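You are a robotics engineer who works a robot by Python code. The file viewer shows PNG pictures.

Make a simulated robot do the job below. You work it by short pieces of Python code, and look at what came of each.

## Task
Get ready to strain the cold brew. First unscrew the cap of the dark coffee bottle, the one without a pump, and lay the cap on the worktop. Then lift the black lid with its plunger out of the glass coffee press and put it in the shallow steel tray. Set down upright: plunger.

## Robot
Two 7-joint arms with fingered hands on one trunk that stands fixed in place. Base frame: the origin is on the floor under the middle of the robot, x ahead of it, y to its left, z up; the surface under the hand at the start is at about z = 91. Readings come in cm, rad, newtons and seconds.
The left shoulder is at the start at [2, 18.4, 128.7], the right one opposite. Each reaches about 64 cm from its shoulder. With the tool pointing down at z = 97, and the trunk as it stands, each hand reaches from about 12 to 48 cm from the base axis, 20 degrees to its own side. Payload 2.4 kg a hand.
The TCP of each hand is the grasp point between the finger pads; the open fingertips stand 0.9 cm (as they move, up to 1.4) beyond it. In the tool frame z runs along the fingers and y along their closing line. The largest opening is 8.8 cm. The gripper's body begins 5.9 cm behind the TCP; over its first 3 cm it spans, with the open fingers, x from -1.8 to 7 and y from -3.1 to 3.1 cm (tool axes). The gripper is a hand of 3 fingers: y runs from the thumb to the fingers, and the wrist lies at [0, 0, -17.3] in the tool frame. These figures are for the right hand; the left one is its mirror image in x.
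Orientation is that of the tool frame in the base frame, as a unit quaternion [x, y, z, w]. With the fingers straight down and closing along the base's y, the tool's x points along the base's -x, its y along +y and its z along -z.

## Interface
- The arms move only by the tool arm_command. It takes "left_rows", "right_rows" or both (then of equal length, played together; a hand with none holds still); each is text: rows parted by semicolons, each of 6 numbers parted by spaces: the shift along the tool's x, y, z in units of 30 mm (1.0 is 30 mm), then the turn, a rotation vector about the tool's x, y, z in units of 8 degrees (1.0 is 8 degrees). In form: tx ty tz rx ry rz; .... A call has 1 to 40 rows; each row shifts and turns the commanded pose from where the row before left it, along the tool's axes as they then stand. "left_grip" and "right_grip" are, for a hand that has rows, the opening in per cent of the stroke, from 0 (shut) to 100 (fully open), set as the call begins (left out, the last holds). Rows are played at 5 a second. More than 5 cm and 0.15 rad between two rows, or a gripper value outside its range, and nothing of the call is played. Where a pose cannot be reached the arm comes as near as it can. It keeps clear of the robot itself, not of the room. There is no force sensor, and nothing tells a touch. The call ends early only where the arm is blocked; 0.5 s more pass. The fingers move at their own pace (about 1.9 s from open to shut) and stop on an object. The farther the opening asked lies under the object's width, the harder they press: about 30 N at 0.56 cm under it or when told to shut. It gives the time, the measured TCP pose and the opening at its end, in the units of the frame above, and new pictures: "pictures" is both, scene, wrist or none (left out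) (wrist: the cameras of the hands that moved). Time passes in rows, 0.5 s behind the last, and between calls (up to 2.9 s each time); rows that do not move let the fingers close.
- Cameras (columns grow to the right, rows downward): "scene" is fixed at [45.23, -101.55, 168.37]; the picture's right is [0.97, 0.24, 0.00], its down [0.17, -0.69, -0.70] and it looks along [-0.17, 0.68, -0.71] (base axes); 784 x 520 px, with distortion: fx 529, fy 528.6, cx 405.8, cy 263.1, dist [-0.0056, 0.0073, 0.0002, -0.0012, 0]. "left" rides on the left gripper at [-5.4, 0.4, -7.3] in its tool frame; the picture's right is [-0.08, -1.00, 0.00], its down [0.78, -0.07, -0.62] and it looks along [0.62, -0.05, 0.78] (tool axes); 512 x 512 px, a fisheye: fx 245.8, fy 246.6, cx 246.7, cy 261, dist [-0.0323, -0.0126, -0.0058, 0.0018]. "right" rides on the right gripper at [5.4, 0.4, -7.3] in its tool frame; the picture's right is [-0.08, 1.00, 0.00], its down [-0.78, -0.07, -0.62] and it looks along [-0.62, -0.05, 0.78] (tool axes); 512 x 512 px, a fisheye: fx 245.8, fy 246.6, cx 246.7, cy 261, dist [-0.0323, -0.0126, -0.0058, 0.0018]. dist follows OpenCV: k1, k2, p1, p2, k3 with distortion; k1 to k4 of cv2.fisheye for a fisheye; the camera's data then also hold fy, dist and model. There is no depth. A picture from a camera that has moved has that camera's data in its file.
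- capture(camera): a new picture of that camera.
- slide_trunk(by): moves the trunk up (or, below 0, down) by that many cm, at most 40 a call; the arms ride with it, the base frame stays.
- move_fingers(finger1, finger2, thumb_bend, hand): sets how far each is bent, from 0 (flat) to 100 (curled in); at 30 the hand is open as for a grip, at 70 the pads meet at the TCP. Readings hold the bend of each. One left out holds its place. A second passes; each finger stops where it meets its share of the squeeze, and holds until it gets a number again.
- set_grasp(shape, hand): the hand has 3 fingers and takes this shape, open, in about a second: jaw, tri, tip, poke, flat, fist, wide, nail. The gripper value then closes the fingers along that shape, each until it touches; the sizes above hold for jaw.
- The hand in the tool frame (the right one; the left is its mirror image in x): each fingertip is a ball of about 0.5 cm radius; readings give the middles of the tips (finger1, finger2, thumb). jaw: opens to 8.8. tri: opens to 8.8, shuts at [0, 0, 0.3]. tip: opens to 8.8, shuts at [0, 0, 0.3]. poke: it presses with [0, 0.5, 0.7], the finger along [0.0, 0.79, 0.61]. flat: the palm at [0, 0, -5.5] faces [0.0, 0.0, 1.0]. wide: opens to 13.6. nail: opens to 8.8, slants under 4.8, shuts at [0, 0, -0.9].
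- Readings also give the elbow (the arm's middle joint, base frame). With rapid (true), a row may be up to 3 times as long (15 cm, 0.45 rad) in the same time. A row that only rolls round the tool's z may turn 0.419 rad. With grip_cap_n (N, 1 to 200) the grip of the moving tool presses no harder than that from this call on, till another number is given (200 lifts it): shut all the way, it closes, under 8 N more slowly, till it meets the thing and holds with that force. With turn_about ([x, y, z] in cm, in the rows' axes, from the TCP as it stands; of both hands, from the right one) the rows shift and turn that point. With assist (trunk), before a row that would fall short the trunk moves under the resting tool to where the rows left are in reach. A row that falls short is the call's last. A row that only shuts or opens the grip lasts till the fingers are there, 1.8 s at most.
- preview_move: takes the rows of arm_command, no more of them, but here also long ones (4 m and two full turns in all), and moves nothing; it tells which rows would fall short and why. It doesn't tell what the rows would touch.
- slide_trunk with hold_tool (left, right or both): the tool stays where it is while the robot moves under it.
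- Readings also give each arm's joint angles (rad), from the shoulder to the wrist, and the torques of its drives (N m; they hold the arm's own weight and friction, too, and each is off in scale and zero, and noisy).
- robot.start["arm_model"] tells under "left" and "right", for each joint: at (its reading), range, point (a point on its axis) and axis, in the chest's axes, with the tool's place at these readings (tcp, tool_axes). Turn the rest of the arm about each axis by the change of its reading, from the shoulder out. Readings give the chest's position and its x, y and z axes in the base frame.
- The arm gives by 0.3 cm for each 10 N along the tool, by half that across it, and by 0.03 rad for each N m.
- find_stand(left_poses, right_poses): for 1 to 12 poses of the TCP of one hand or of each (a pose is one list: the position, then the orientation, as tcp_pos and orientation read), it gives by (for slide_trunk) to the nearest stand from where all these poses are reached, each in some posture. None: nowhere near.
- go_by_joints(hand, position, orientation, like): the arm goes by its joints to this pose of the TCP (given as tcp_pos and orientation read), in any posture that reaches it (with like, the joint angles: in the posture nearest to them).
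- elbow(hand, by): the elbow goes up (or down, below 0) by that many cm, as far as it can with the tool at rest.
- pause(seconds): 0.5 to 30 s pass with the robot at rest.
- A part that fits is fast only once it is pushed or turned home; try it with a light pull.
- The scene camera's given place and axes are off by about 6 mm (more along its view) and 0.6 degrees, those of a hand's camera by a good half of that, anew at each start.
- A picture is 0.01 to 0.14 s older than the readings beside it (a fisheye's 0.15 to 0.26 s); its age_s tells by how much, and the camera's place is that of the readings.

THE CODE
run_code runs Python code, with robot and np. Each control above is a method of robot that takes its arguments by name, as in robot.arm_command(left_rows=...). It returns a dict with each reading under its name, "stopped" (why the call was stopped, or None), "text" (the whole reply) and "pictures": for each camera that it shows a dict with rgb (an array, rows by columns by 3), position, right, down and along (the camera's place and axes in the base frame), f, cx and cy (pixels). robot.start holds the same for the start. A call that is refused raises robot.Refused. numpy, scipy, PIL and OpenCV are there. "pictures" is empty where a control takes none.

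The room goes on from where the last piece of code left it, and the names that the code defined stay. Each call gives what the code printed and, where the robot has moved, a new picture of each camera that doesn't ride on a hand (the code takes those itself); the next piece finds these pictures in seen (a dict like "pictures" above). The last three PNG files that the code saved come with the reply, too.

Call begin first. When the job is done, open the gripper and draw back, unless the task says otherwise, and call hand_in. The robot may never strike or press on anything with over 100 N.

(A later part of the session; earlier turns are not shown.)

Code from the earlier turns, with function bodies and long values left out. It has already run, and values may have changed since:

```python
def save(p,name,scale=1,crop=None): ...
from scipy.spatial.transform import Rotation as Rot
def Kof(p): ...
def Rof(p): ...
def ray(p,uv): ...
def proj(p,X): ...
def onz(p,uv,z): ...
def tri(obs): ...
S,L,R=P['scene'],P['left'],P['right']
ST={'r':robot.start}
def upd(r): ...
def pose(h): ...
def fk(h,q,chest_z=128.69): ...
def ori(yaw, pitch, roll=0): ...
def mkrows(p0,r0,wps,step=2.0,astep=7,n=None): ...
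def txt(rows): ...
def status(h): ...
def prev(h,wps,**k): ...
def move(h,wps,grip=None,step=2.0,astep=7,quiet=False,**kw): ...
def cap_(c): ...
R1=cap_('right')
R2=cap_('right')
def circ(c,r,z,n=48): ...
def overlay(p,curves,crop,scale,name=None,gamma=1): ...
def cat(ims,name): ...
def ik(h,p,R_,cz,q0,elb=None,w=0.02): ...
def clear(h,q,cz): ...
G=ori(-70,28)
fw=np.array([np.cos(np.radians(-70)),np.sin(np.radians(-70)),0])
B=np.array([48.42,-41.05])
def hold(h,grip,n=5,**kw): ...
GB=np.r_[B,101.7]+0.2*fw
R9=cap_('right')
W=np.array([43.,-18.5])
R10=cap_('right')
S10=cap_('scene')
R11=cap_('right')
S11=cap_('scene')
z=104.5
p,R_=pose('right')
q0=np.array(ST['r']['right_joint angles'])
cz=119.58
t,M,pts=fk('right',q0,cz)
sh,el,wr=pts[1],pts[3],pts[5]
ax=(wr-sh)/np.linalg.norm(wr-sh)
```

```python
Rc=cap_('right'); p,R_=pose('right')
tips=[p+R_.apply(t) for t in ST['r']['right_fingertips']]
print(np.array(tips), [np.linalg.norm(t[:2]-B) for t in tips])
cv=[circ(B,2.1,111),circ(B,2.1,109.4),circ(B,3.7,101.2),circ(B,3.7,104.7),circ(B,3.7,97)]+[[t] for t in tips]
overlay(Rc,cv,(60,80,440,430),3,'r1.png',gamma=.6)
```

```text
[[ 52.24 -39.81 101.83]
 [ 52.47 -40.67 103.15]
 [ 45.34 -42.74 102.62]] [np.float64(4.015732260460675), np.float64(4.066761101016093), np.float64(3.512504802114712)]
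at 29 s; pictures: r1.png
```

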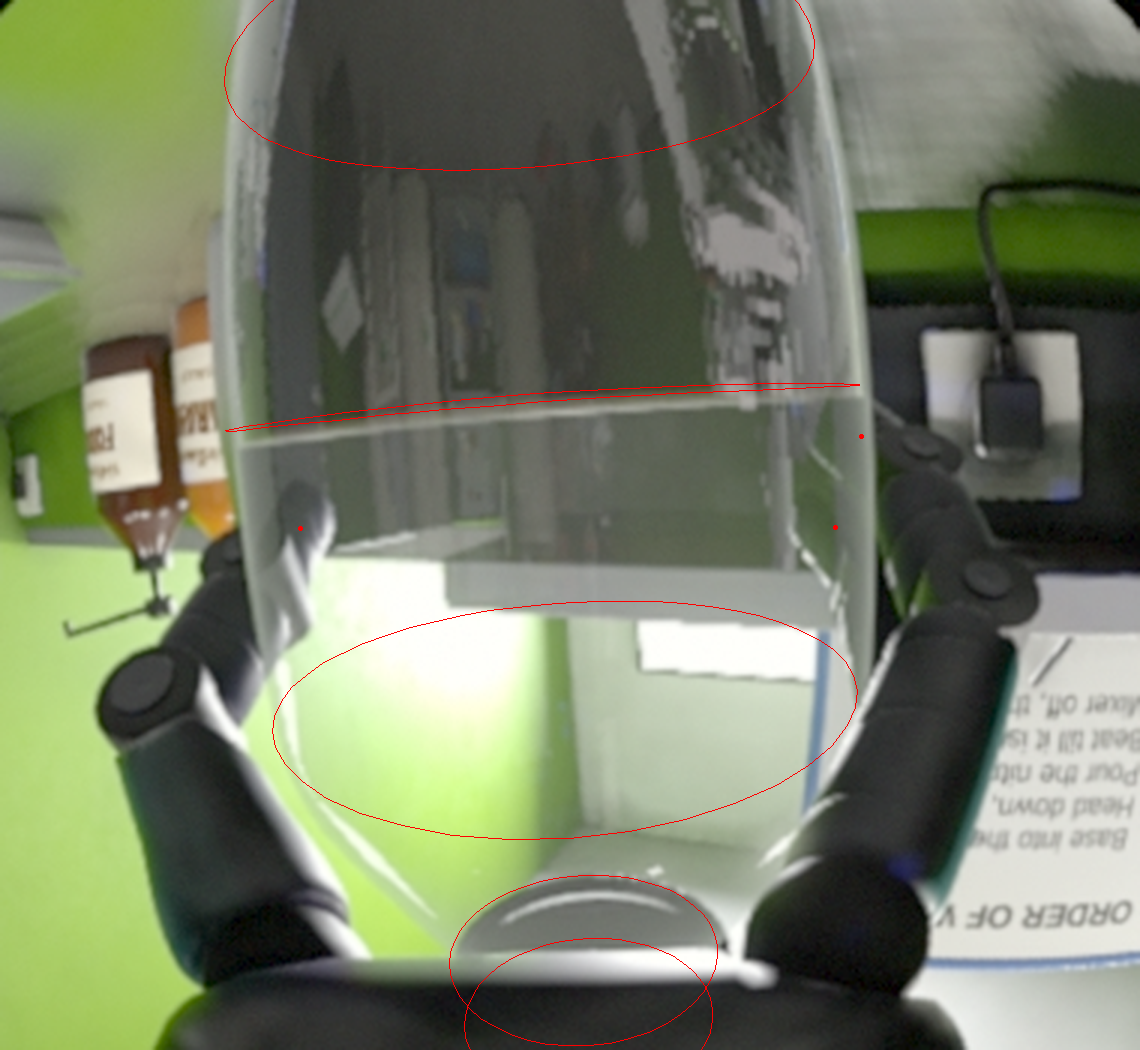

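```python
move('right',[(GB+[0,0,0.95],G)],step=0.5)
hold('right',85,8)
move('right',[(np.r_[B,104]-5*fw,G),(np.r_[B,112]-6*fw,G),(np.r_[B,122]-6*fw,G)],step=1.5)
q0=np.array(ST['r']['right_joint angles']); cz=ST['r']['chest position'][2]
G2=ori(-68,18)
pt=np.array([45,-33,122.])
q1,e=ik('right',pt,G2,cz,np.array([2.0,0,-0.5,1.1,-0.86,-0.7,0.37]),elb=np.array([22,-20,134]));print(q1,e)
for s in np.linspace(0,1,9):
    t,M,pts=fk('right',q0+(q1-q0)*s,cz); print(t,M[:,2],pts[3],pts[5])
save(cap_('scene'),'s.png',5,(420,170,600,370))
```

```text
right tcp [ 48.46 -41.26 102.63] z [ 0.3  -0.83 -0.47] y [0.94 0.34 0.  ] w 6.22 q [1.072, -0.176, -2.234, 0.983, -1.602, 0.874, 2.447] el [23.73, -16.31, 109.62] chest 119.59 stopped None
  err [-0.03 -0.02 -0.02] 0.19
w 11.84 tips [[0.84, 6.34, -0.48], [-0.84, 6.24, -0.54], [-0.01, -6.43, -0.58]] bend [11.0, 10.0, 1.0] None
right tcp [ 46.13 -35.52 122.03] z [ 0.3  -0.83 -0.46] y [0.94 0.34 0.  ] w 11.84 q [1.421, -0.36, -2.386, 1.241, -1.627, 1.246, 2.035] el [24.91, -12.17, 117.7] chest 119.36 stopped None
  err [-0.24 -0.11  0.03] 0.35
[ 2.47  0.1   0.16  1.47 -1.61 -1.23  0.48] 0.013991198191170713
[ 46.15 -35.65 122.12] [ 0.3  -0.83 -0.47] [ 25.03 -11.8  117.84] [ 40.91 -21.28 130.19]
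[ 46.35 -42.03 122.06] [ 0.39 -0.81 -0.44] [ 25.52 -13.63 120.21] [ 39.66 -27.98 129.64]
[ 45.92 -46.83 120.96] [ 0.44 -0.81 -0.39] [ 25.61 -15.27 122.55] [ 38.24 -32.85 127.67]
[ 45.39 -49.6  119.12] [ 0.47 -0.82 -0.33] [ 25.34 -16.68 124.86] [ 37.28 -35.45 124.87]
[ 45.17 -50.1  117.13] [ 0.46 -0.84 -0.29] [ 24.75 -17.83 127.15] [ 37.15 -35.59 122.09]
[ 45.4  -48.28 115.75] [ 0.44 -0.86 -0.26] [ 23.83 -18.75 129.46] [ 37.85 -33.39 120.28]
[ 45.87 -44.42 115.78] [ 0.4  -0.88 -0.26] [ 22.57 -19.48 131.81] [ 38.92 -29.23 120.31]
[ 46.01 -39.07 117.81] [ 0.37 -0.89 -0.28] [ 20.91 -20.08 134.17] [ 39.58 -23.75 122.66]
[ 45.01 -33.   122.  ] [ 0.36 -0.88 -0.31] [ 18.78 -20.63 136.49] [ 38.85 -17.74 127.34]
at 38 s; pictures: scene, s.png
```

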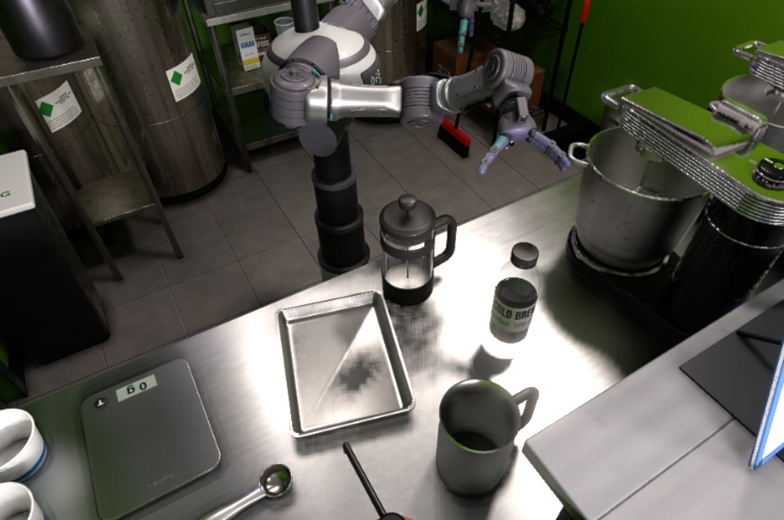

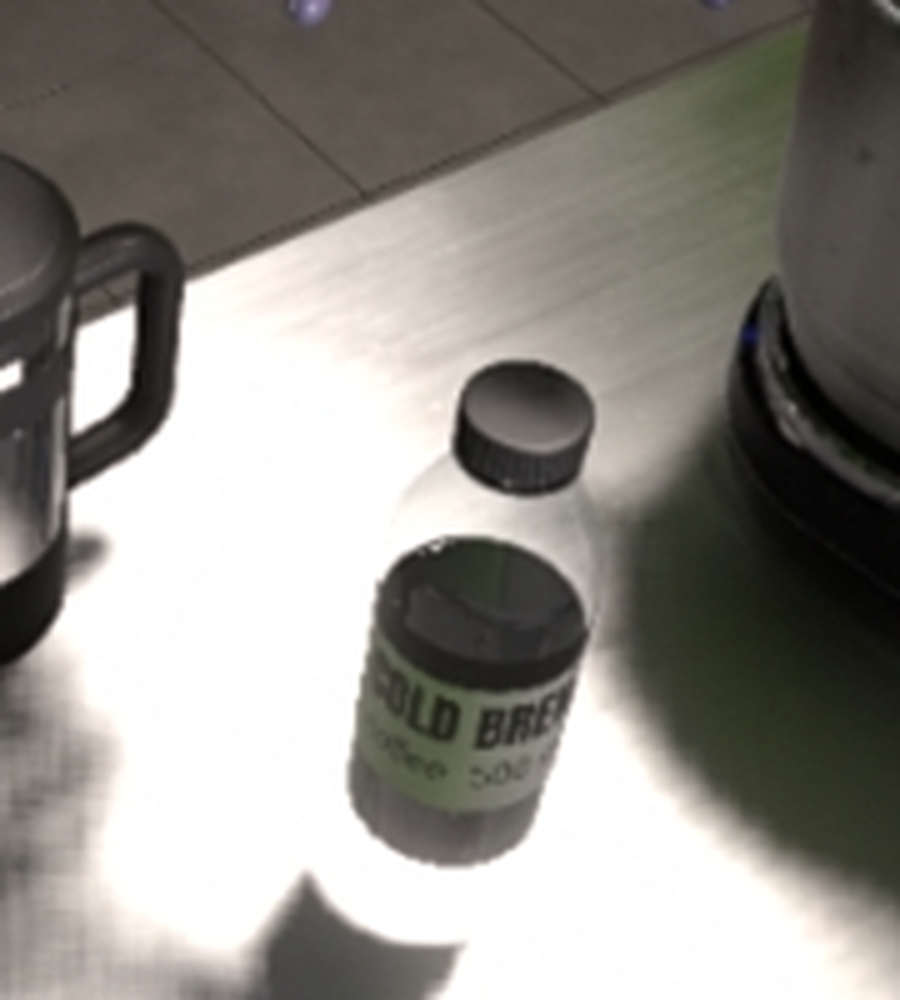

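```python
r=upd(robot.slide_trunk(by=12)); status('right')
cz=ST['r']['chest position'][2]
pt=np.array([46,-34,130.])
q1,e=ik('right',pt,G2,cz,np.array([2.0,0,-0.3,1.1,-1.1,-0.9,0.37]),elb=np.array([22,-22,143]));print(q1,e)
q0=np.array(ST['r']['right_joint angles'])
for s in np.linspace(0,1,7):
    t,M,pts=fk('right',q0+(q1-q0)*s,cz); print(t,M[:,2],pts[3],pts[5])
r=upd(robot.go_by_joints(hand='right',position=list(pt),orientation=list(G2.as_quat()),like=list(q1))); status('right')
```

```text
right tcp [ 46.37 -35.53 134.  ] z [ 0.3  -0.83 -0.46] y [0.94 0.34 0.  ] w 11.84 q [1.407, -0.354, -2.402, 1.244, -1.613, 1.251, 2.039] el [25.1, -11.92, 129.88] chest 131.63 stopped None
[ 2.33  0.22  0.26  1.44 -1.78 -1.31  0.56] 0.011184271622755444
[ 46.18 -35.68 134.16] [ 0.3  -0.83 -0.47] [ 25.04 -11.91 129.81] [ 40.94 -21.29 142.21]
[ 45.59 -45.02 132.5 ] [ 0.37 -0.82 -0.43] [ 25.73 -14.78 132.41] [ 39.25 -30.75 139.95]
[ 44.23 -50.67 128.77] [ 0.4  -0.83 -0.38] [ 25.78 -17.25 134.95] [ 37.31 -36.26 135.41]
[ 43.66 -51.7  124.56] [ 0.4  -0.85 -0.34] [ 25.32 -19.23 137.49] [ 36.66 -37.01 130.43]
[ 44.51 -48.28 122.16] [ 0.39 -0.87 -0.31] [ 24.39 -20.75 140.14] [ 37.73 -33.3  127.52]
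[ 45.97 -41.7  123.69] [ 0.37 -0.88 -0.3 ] [ 22.93 -21.96 142.99] [ 39.52 -26.51 128.89]
[ 46.01 -34.   130.  ] [ 0.36 -0.88 -0.31] [ 20.79 -23.07 145.97] [ 39.85 -18.74 135.34]
right tcp [ 45.98 -33.93 130.03] z [ 0.35 -0.88 -0.3 ] y [ 0.93  0.37 -0.  ] w 11.84 q [2.34, 0.168, 0.197, 1.442, -1.728, -1.257, 0.576] el [20.65, -22.04, 146.38] chest 131.67 stopped None
at 45 s; pictures: scene
```

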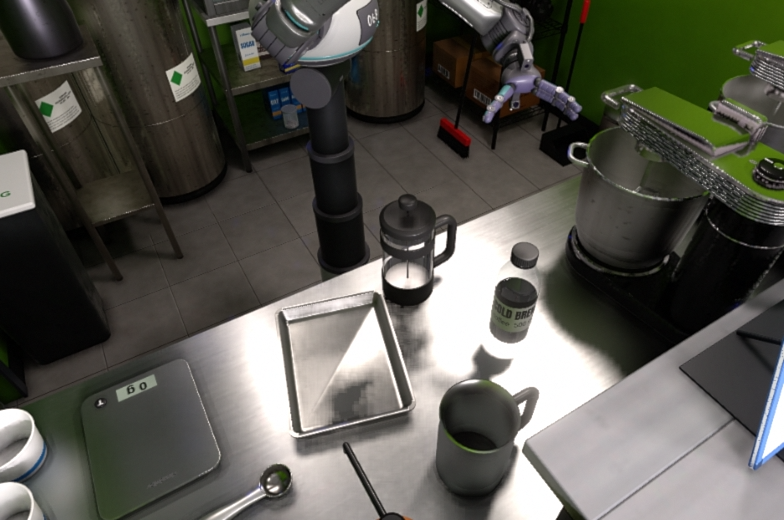

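```python
r=upd(robot.slide_trunk(by=-15)); status('right')
def hd(yaw): return np.array([np.cos(np.radians(yaw)),np.sin(np.radians(yaw)),0])
B=np.array([48.45,-41.05])
G2=ori(-68,18); f2=hd(-68)
move('right',[(np.r_[B,108]-6.5*f2,G2)],step=1.5)
print(clear('right',np.array(ST['r']['right_joint angles']),ST['r']['chest position'][2]))
z=103.5
prev('right',[(np.r_[B,101]-5*f2,G2),(np.r_[B,101]+.8*f2,G2),(np.r_[B,z]+.8*f2,G2),([47.5,-30,z],ori(-58,18)),(np.r_[W,z],ori(-35,18)),(np.r_[W,101],ori(-35,18)),(np.r_[W,102]-7*hd(-35),ori(-35,18))])
```

```text
right tcp [ 45.94 -33.93 115.15] z [ 0.35 -0.88 -0.31] y [0.93 0.37 0.  ] w 11.84 q [2.334, 0.173, 0.204, 1.442, -1.738, -1.262, 0.583] el [20.91, -21.92, 131.55] chest 117.01 stopped None
right tcp [ 46.04 -35.01 107.87] z [ 0.35 -0.88 -0.31] y [ 0.93  0.37 -0.  ] w 11.84 q [2.155, 0.164, 0.143, 1.443, -1.815, -1.201, 0.782] el [23.48, -22.21, 128.02] chest 117.0 stopped None
  err [ 0.02  0.01 -0.13] 0.17
8.503833453287593
28 every row is in reach
right fingertips at the last pose, as now bent (base frame): [[40.2, -9.0, 101.4], [40.6, -9.3, 102.9], [33.1, -19.5, 102.2]]
at 48 s; pictures: scene
```

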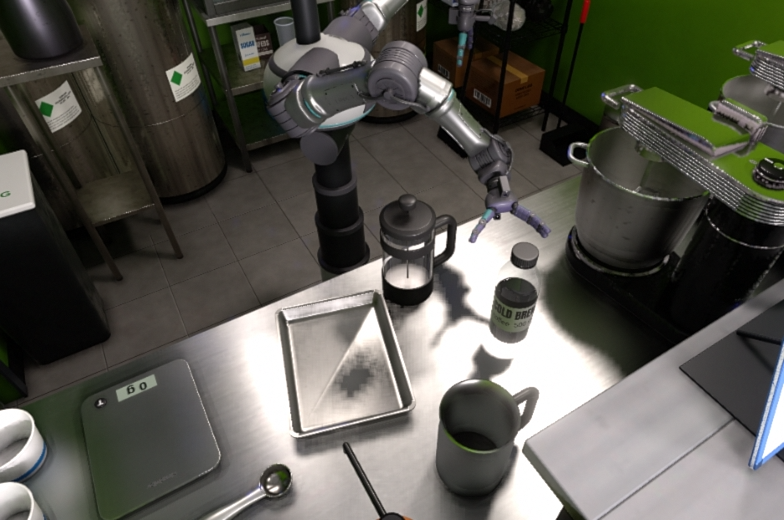

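```python
G2=ori(-74,18); f2=hd(-74)
move('right',[(np.r_[B,102]-5.5*f2,G2),(np.r_[B,100.8]-3*f2,G2)],step=1.2)
print(clear('right',np.array(ST['r']['right_joint angles']),ST['r']['chest position'][2]))
Ra=cap_('right')
def botc(B,dz=0,r=3.75): return [circ(B,2.1,111+dz),circ(B,2.1,109.4+dz),circ(B,r,101.3+dz),circ(B,r,104.7+dz),circ(B,r,91+dz)]
def tipc(h):
    p,R_=pose(h); return [[p+R_.apply(t)] for t in ST['r'][h+'_fingertips']]
overlay(Ra,botc(B)+tipc('right'),(0,0,512,512),2,'r1.png',gamma=.6)
prev('right',[(np.r_[B,100.8]+.8*f2,G2),(np.r_[B,z]+.8*f2,G2),([47.5,-30,z],ori(-62,18)),(np.r_[W,z],ori(-35,18)),(np.r_[W,101],ori(-35,18)),(np.r_[W,102]-7*hd(-35),ori(-35,18))])
```

```text
right tcp [ 47.58 -38.29 100.68] z [ 0.27 -0.91 -0.31] y [ 0.96  0.28 -0.  ] w 11.84 q [1.815, 0.183, 0.138, 1.044, -1.763, -1.176, 0.73] el [25.27, -22.41, 119.76] chest 116.7 stopped None
  err [-0.04 -0.12 -0.12] 0.32
7.299067300462718
23 every row is in reach
right fingertips at the last pose, as now bent (base frame): [[40.4, -8.8, 101.5], [40.8, -9.1, 103.0], [33.2, -19.3, 102.3]]
at 50 s; pictures: scene, r1.png
```

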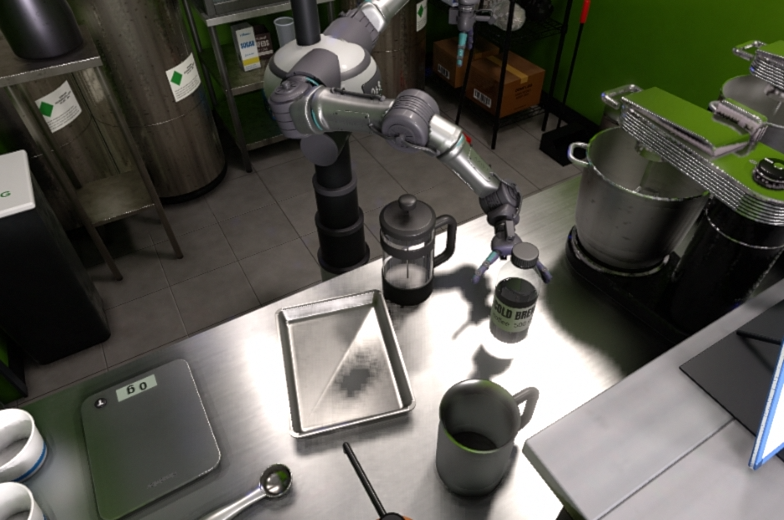

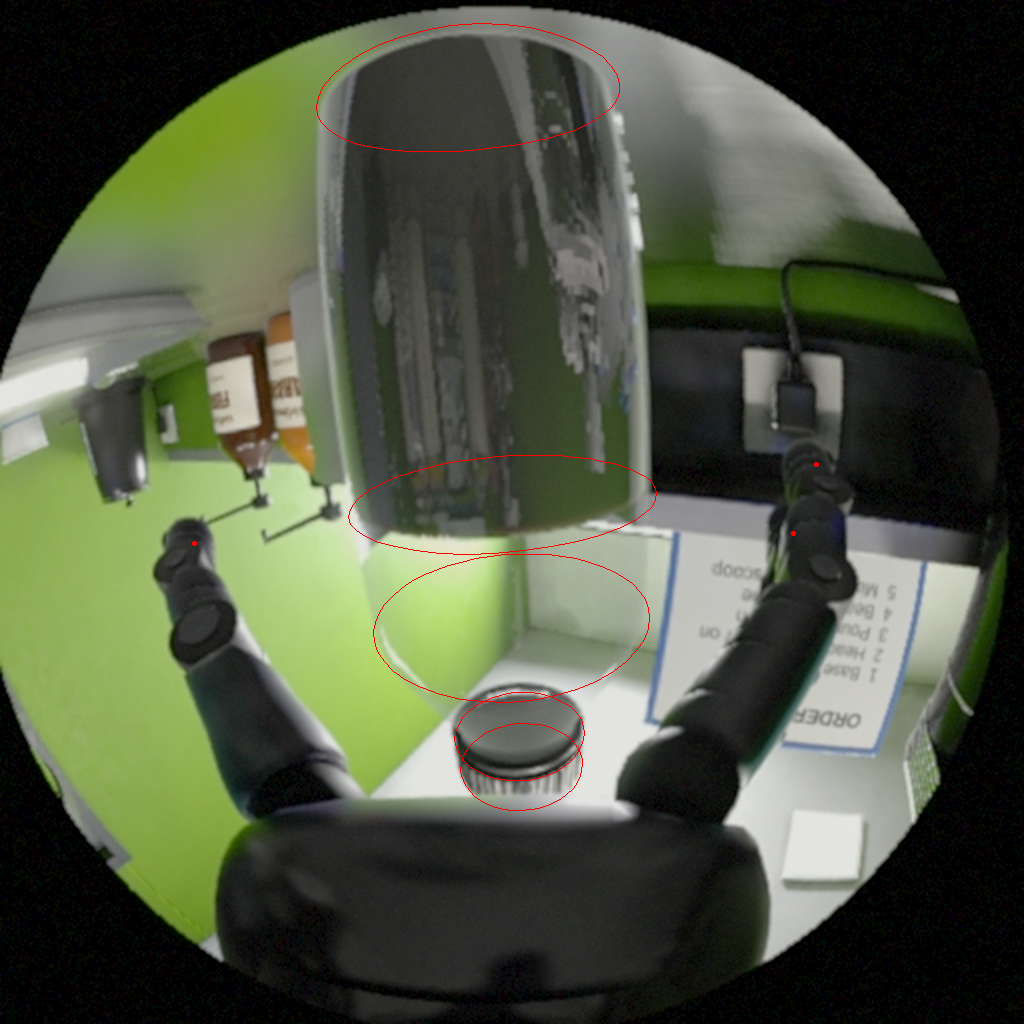

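```python
GB=np.r_[B,100.6]+.6*f2
move('right',[(GB,G2)],step=0.7)
r=upd(robot.set_grasp(shape='jaw',hand='right')); print(r['right_fingertips'])
Ra=cap_('right')
hold('right',0,12)
Rb=cap_('right'); print(ST['r']['right_joint torques'])
move('right',[(GB+[0,0,2],G2)],step=0.3)
upd(robot.pause(seconds=0.5)); Rc=cap_('right'); print(ST['r']['right_joint torques'],ST['r']['right_gripper_width'])
upd(robot.pause(seconds=2)); Rd=cap_('right'); print(ST['r']['right_joint torques'],ST['r']['right_gripper_width'],ST['r']['right_fingertips'])
cat([overlay(x,[],(90,200,420,430),1.8,gamma=.7) for x in (Rb,Rc,Rd)],'r1.png')
cat([overlay(x,[],(470,220,560,370),6) for x in (S,cap_('scene'))],'s.png')
```

```text
right tcp [ 48.66 -41.42 100.74] z [ 0.27 -0.91 -0.31] y [ 0.96  0.28 -0.  ] w 11.84 q [1.742, 0.236, 0.122, 0.867, -1.751, -1.098, 0.621] el [25.19, -23.5, 118.17] chest 116.7 stopped None
  err [0.04 0.21 0.14] 0.32
[[0.81, 4.97, 0.28], [-0.83, 5.02, 0.37], [-0.01, -5.08, 0.29]]
w 5.79 tips [[0.84, 3.73, 0.24], [-0.79, 3.51, 0.39], [-0.03, -3.45, 0.19]] bend [41.0, 43.0, 45.0] None
[8.06, -0.72, 0.74, -2.38, -0.24, -0.01, 0.08]
right tcp [ 48.61 -41.72 102.6 ] z [ 0.26 -0.91 -0.31] y [0.96 0.27 0.  ] w 5.78 q [1.81, 0.243, 0.112, 0.916, -1.742, -1.103, 0.609] el [25.3, -24.03, 119.32] chest 116.7 stopped None
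  err [-0.01 -0.09  0.  ] 0.36
[9.62, -0.51, -0.1, -3.37, -0.64, -0.51, 0.06] 5.78
[9.66, -0.61, -0.09, -3.36, -0.64, -0.52, 0.06] 5.78 [[0.84, 3.73, 0.24], [-0.79, 3.51, 0.39], [-0.03, -3.45, 0.19]]
at 61 s; pictures: scene, r1.png, s.png
```

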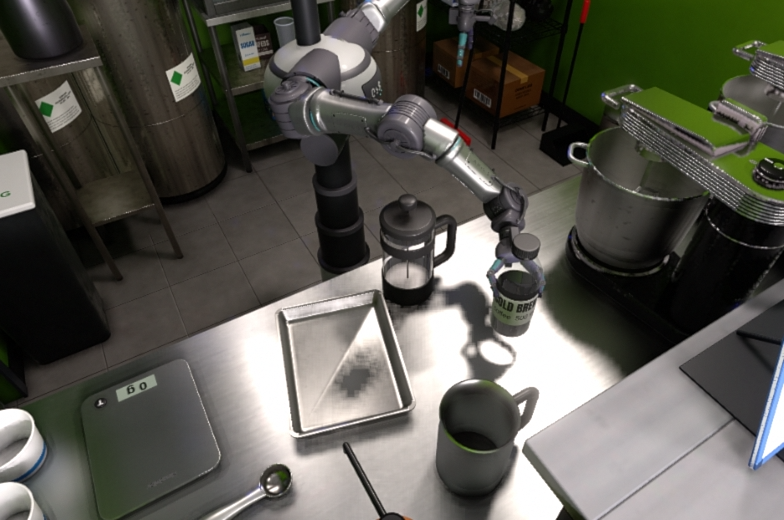

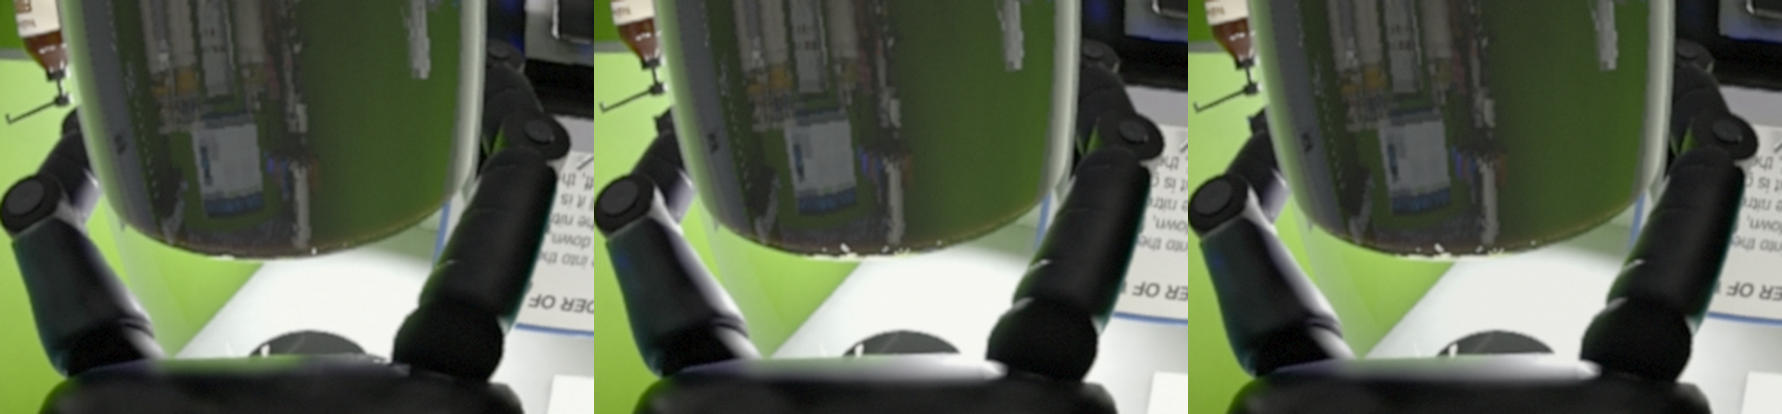

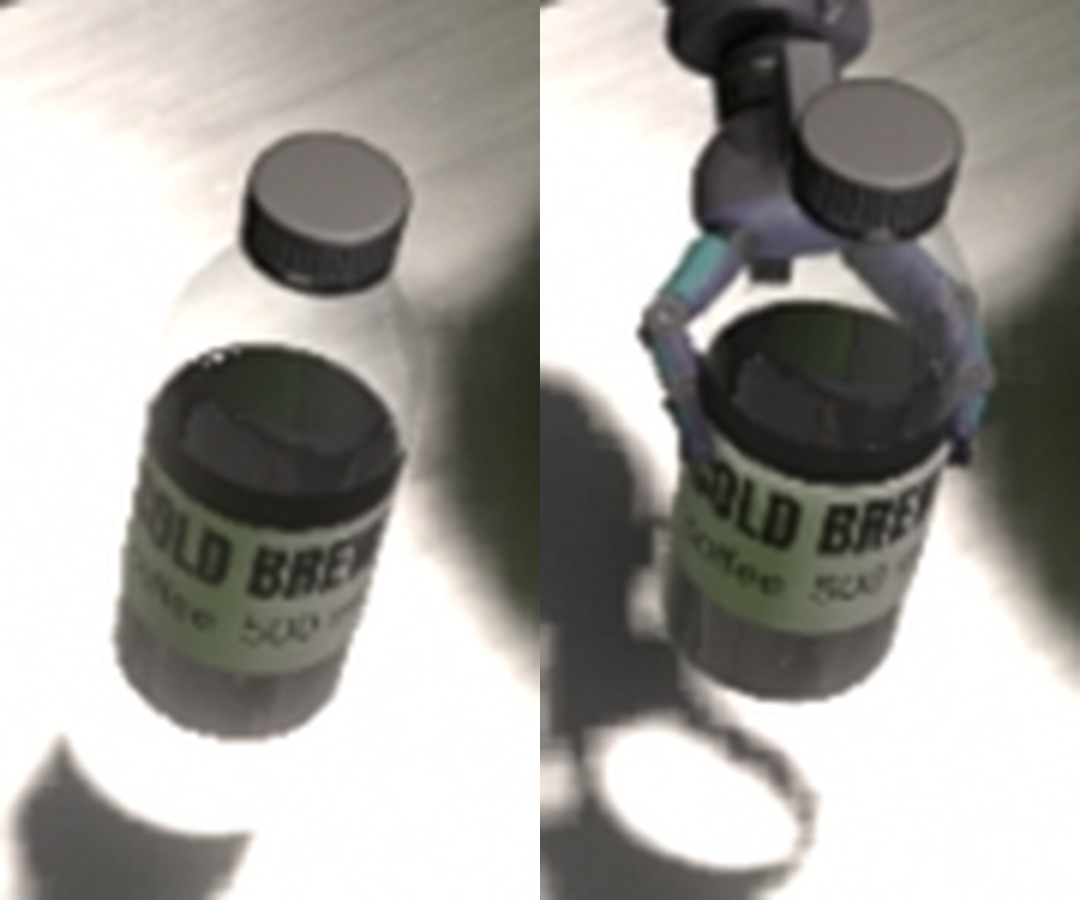

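```python
nn=np.array([0.698,-0.716])
for p,uv in [(R,(150,39)),(R,(210,72)),(R,(300,143)),(R,(385,242)),(L,(232,9)),(L,(300,77)),(L,(345,140)),(R1,(428,190)),(R2,(460,160))]:
    x=onz(p,uv,91); print(x,round(x[:2]@nn,1))
print('W',W@nn)
z=102.8
move('right',[([48.5,-36,z],ori(-68,18)),([47.5,-30,z],ori(-60,18)),(np.r_[W,z]+.6*hd(-35),ori(-35,18))],step=1.0,astep=3)
Rc=cap_('right'); overlay(Rc,[],(0,0,512,512),1.6,'r1.png',gamma=.7)
```

```text
[-11.23 -60.79  91.  ] 35.7
[ -0.47 -50.49  91.  ] 35.8
[ 14.58 -35.68  91.  ] 35.7
[ 38.1  -12.96  91.  ] 35.9
[49.92  0.08 91.  ] 34.8
[ 37.46 -11.35  91.  ] 34.3
[ 28.21 -20.38  91.  ] 34.3
[52.78  2.54 91.  ] 35.0
[64.1  13.46 91.  ] 35.1
W 43.26
right tcp [ 43.37 -18.72 102.86] z [ 0.78 -0.55 -0.31] y [ 0.58  0.82 -0.  ] w 5.77 q [2.192, -0.105, 0.302, 1.929, -2.183, -1.237, 1.225] el [22.95, -15.19, 128.43] chest 116.56 stopped None
  err [-0.12  0.12  0.06] 0.18
at 66 s; pictures: scene, r1.png
```

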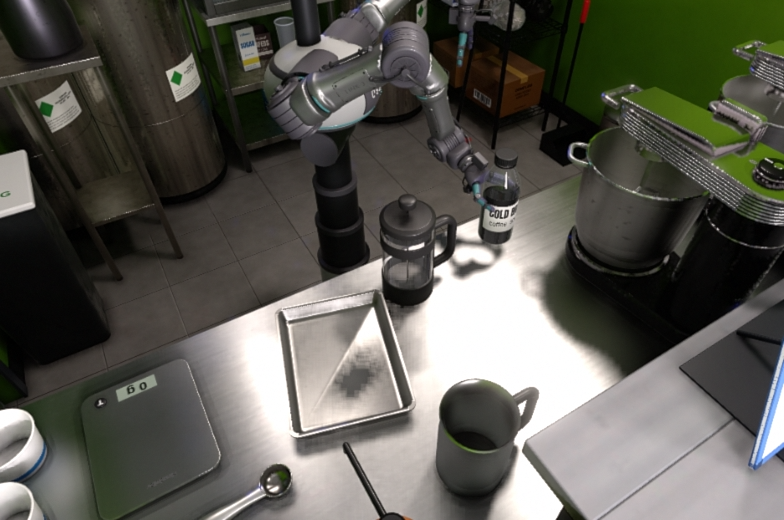

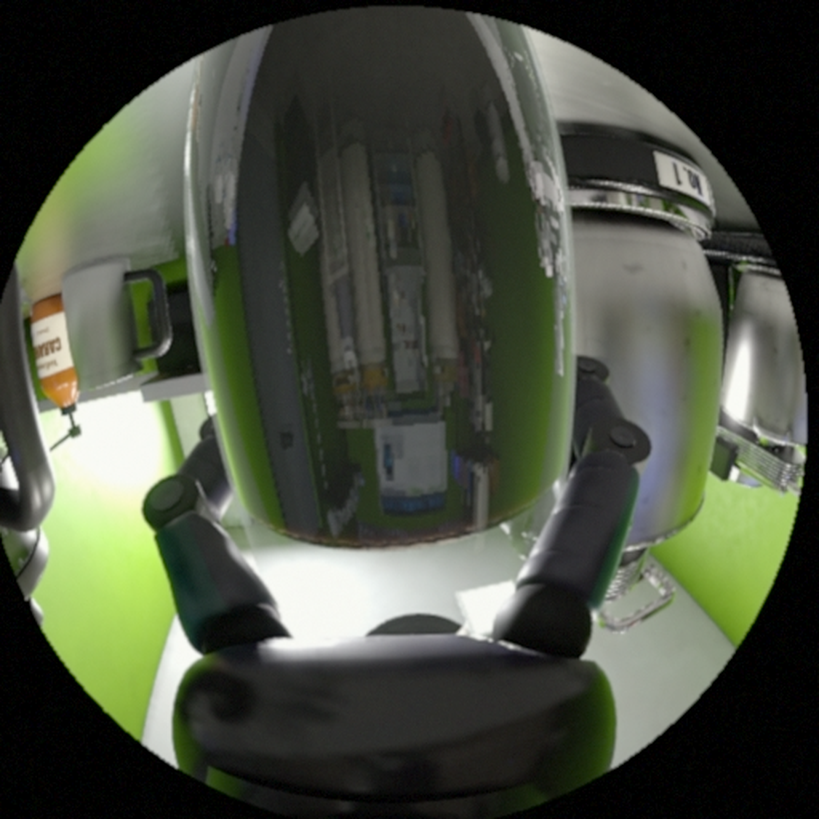

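```python
G3=ori(-35,18); f3=hd(-35); GW=np.r_[W,100.7]+.6*f3
print(ST['r']['right_joint torques'])
for z in (101.2,100.75,100.55):
    move('right',[(np.r_[GW[:2],z],G3)],step=0.4,quiet=True); print(pose('right')[0],ST['r']['right_joint torques'])
    if ST['r']['right_joint torques'][5]>-0.15: break
```

```text
[7.56, 0.36, 0.69, -2.35, -0.2, -0.79, 0.04]
[ 43.61 -18.87 101.11] [7.77, 0.36, 0.27, -2.19, -0.26, -0.87, 0.07]
[ 43.45 -18.93 100.77] [7.77, 0.32, 0.18, -1.86, -0.28, -0.95, 0.08]
[ 43.45 -18.88 100.65] [6.7, 0.63, 1.04, -1.01, -0.04, -0.12, 0.03]
at 69 s; pictures: scene
```

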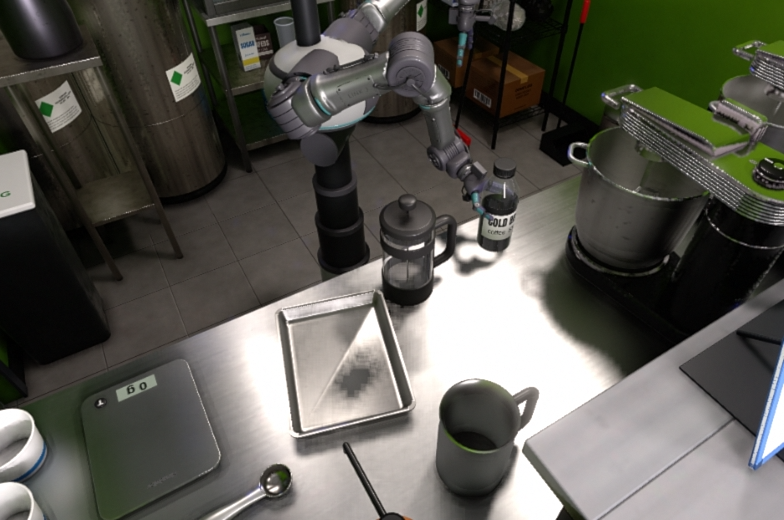

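```python
hold('right',100,8)
qW=np.array(ST['r']['right_joint angles'])
Ra=cap_('right')
wps=[(GW-6.5*f3+[0,0,0.5],G3),(GW-7*f3+[0,0,16],G3)]
prev('right',wps)
move('right',wps[:1],step=1.0)
Rb=cap_('right'); overlay(Rb,botc(W)+tipc('right'),(0,0,512,512),2,'r1.png',gamma=.6)
SW=cap_('scene'); save(SW,'s.png',6,(430,130,570,280))
```

```text
w 8.78 tips [[0.78, 5.02, 0.43], [-0.79, 4.96, 0.25], [0.02, -5.0, 0.32]] bend [30.0, 30.0, 26.0] None
12 every row is in reach
right fingertips at the last pose, as now bent (base frame): [[40.7, -10.9, 115.8], [41.1, -11.1, 117.4], [35.2, -19.2, 116.6]]
right tcp [ 38.3  -15.18 101.2 ] z [ 0.78 -0.54 -0.31] y [ 0.57  0.82 -0.  ] w 8.78 q [2.164, -0.18, 0.449, 2.091, -2.1, -1.445, 1.346] el [22.56, -13.11, 127.79] chest 116.55 stopped None
  err [ 0.13 -0.06  0.  ] 0.42
at 73 s; pictures: scene, r1.png, s.png
```

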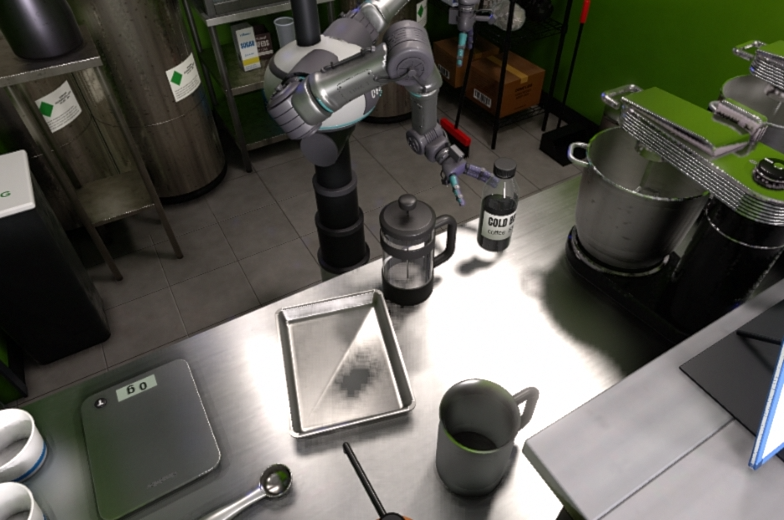

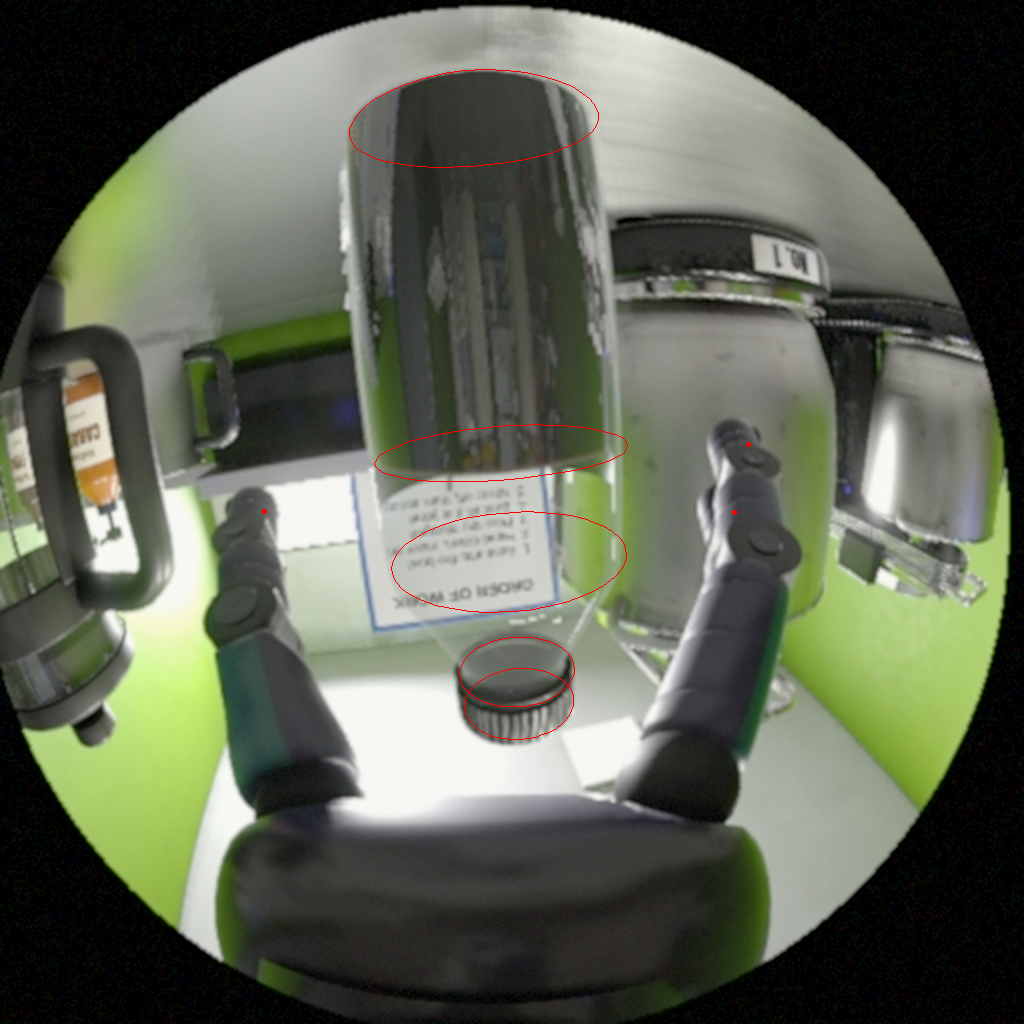

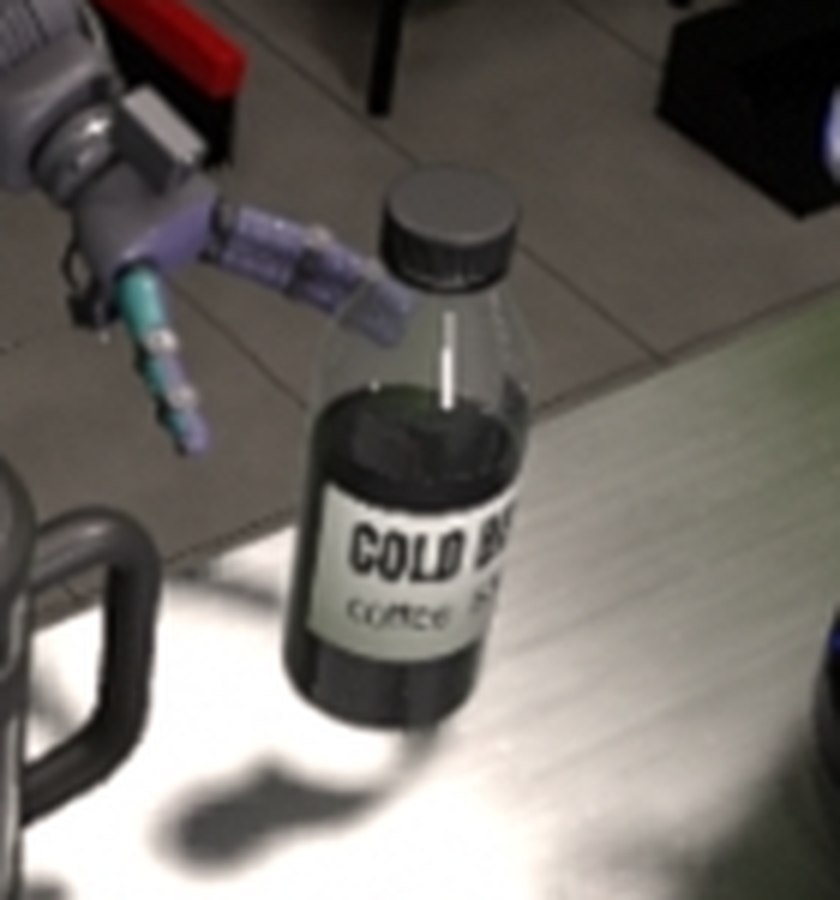

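```python
wps=[([38.5,-15.5,116],ori(-30,35)),([41,-18,119],ori(-10,65)),(np.r_[W,118],ori(0,90))]
prev('right',wps)
```

```text
18 every row is in reach
right fingertips at the last pose, as now bent (base frame): [[42.1, -13.5, 117.6], [43.7, -13.5, 117.7], [42.9, -23.5, 117.7]]
at 73 s; pictures: scene
```

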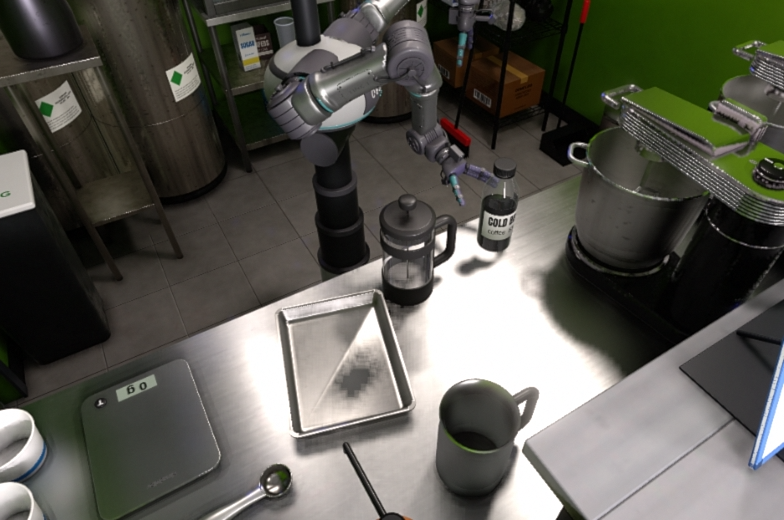

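```python
move('right',wps[:1],step=1.5,astep=5)
Rw1=cap_('right')
move('right',wps[1:],step=1.5,astep=5)
Rw2=cap_('right')
cat([overlay(x,botc(W)[:2],(100,0,400,300),3,gamma=.6) for x in (Rw1,Rw2)],'r1.png')
GL=ori(-42,8); fl=hd(-42)
prev('left',[(np.r_[W,106]-16*fl,GL),(np.r_[W,98.5]-8*fl,GL),(np.r_[W,98.5]+.8*fl,GL)],step=3)
```

```text
right tcp [ 38.49 -15.51 115.99] z [ 0.71 -0.41 -0.58] y [ 0.5   0.87 -0.  ] w 8.78 q [2.745, 0.218, 0.635, 2.086, -1.651, -1.093, 0.494] el [13.1, -22.0, 137.67] chest 116.75 stopped None
  err [-0.01 -0.01 -0.01] 0.28
right tcp [ 42.87 -18.48 118.05] z [ 0.  0. -1.] y [0. 1. 0.] w 8.78 q [2.22, 0.267, 0.862, 0.716, -0.803, -1.747, -1.278] el [21.94, -22.61, 129.71] chest 116.76 stopped None
  err [-0.13  0.02  0.05] 0.34
20 left hand would fall short: row 8, 9 (row 8: joint 4 at its end (1 is at the shoulder); short by 1.0 cm and 0.07 rad; another posture of the arm reaches the last pose; with assist the robot looks for a place from which the rows are in reach)
left fingertips at the last pose, as now bent (base frame): [[47.2, -15.7, 99.2], [47.1, -15.5, 97.6], [40.5, -23.0, 98.5]]
at 79 s; pictures: scene, r1.png
```

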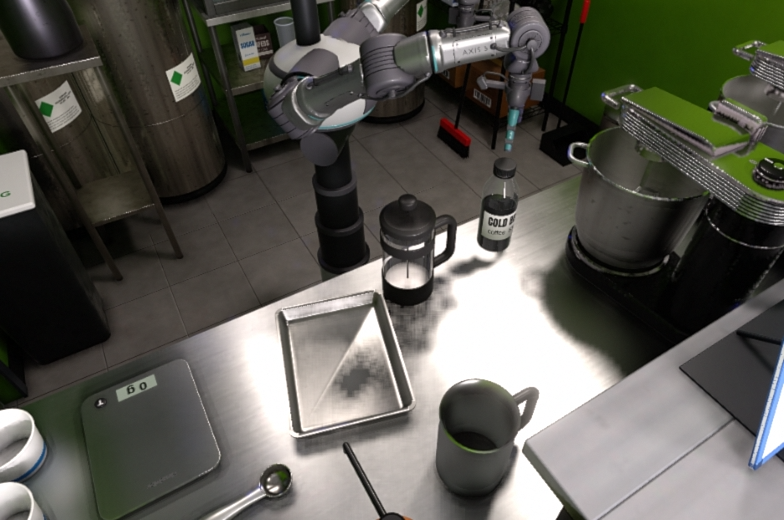

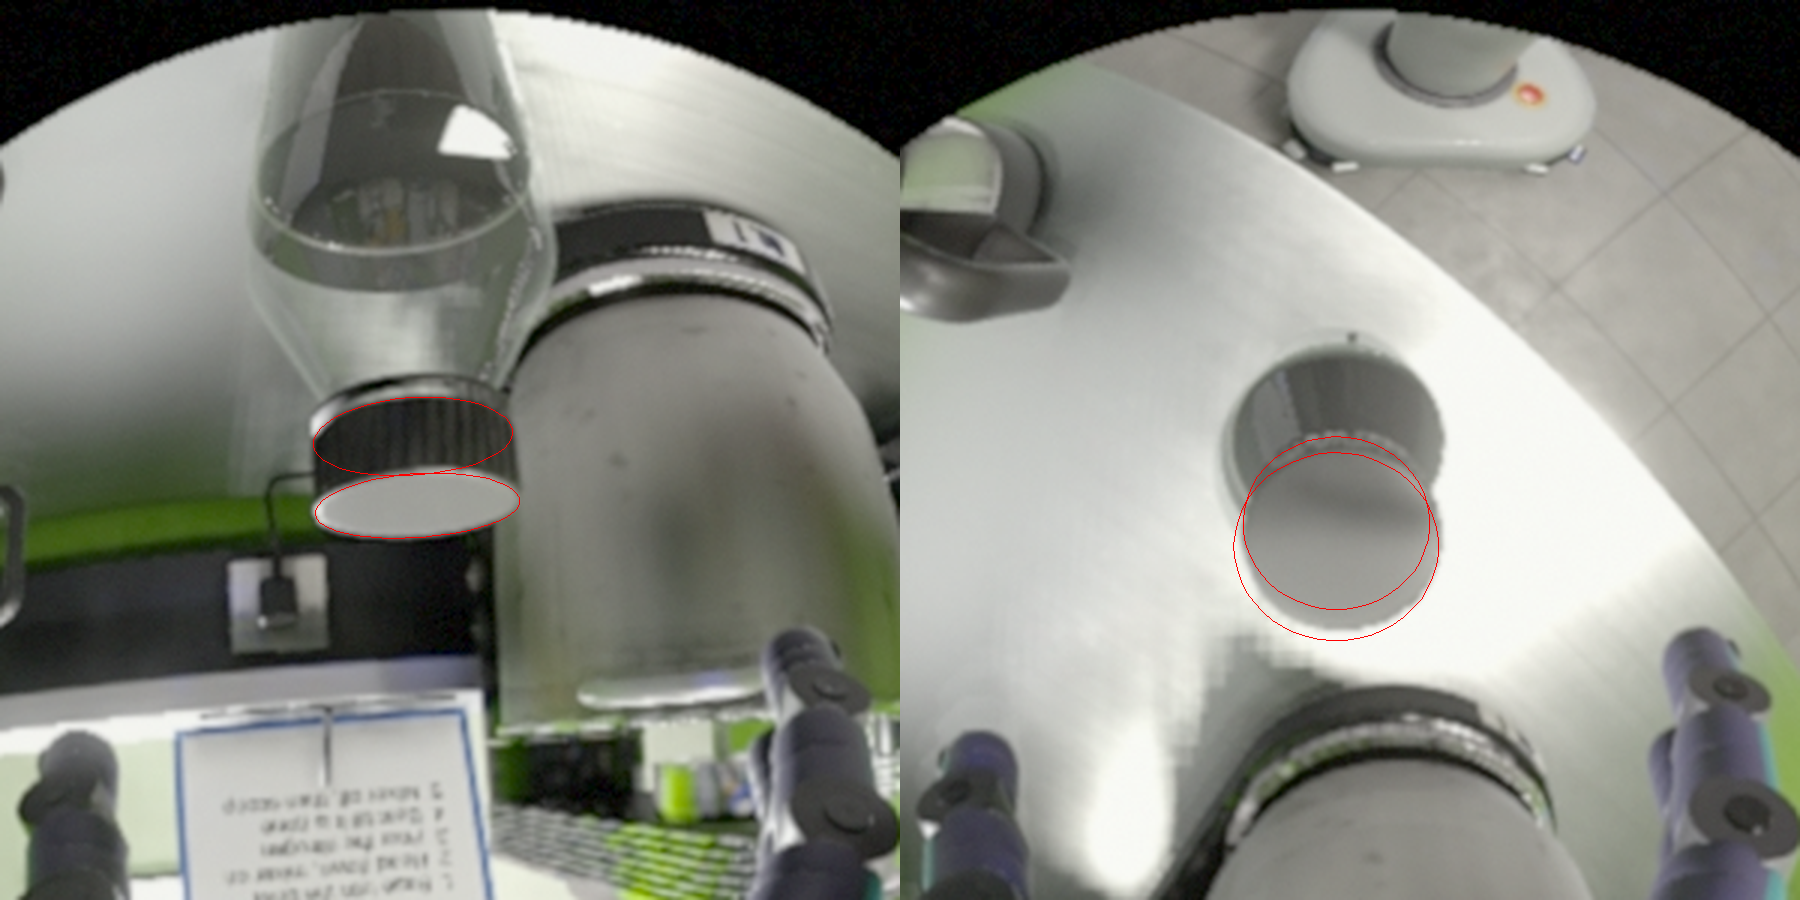

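```python
status('left')
wl=[([36,6,108],ori(-15,50)),(np.r_[W,102]-11*fl,ori(-42,15)),(np.r_[W,99]-7*fl,GL),(np.r_[W,99]+.8*fl,GL)]
prev('left',wl,step=2.5)
```

```text
left tcp [ 27.71  19.97 113.86] z [ 0.  0. -1.] y [0. 1. 0.] w 8.8 q [2.264, 0.976, 1.344, 1.977, 2.063, 1.745, -0.571] el [14.28, 36.99, 126.32] chest 116.76 stopped None
21 every row is in reach
left fingertips at the last pose, as now bent (base frame): [[47.3, -15.7, 99.7], [47.1, -15.5, 98.1], [40.6, -22.9, 99.0]]
at 79 s; pictures: scene
```

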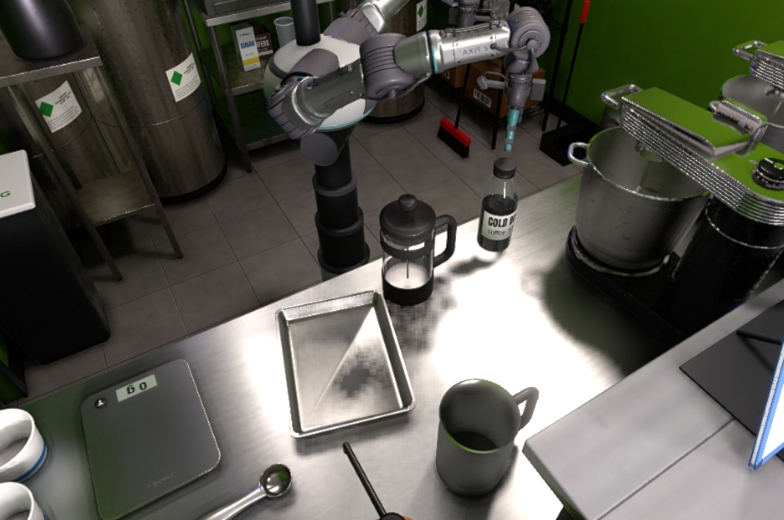

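```python
move('left',wl[:2],step=2,astep=6)
La=cap_('left')
move('left',wl[2:3],step=1.2)
Lb=cap_('left'); overlay(Lb,botc(W)+tipc('left'),(0,0,512,512),2,'l1.png',gamma=.8)
overlay(La,botc(W)+tipc('right'),(0,0,512,512),2,'l2.png',gamma=.8)
```

```text
left tcp [ 34.92 -11.08 102.07] z [ 0.71 -0.65 -0.27] y [ 0.67  0.74 -0.  ] w 8.8 q [1.545, 0.185, 1.168, 2.0, -0.084, 1.065, 0.269] el [25.88, 20.51, 114.98] chest 116.48 stopped None
  err [0.09 0.06 0.07] 0.58
left tcp [ 37.85 -13.96  98.92] z [ 0.74 -0.66 -0.13] y [ 0.67  0.74 -0.  ] w 8.8 q [1.367, 0.075, 1.143, 1.684, -0.391, 0.972, 0.4] el [25.37, 17.95, 110.59] chest 116.48 stopped None
  err [ 0.05 -0.14 -0.08] 0.28
at 85 s; pictures: scene, l1.png, l2.png
```

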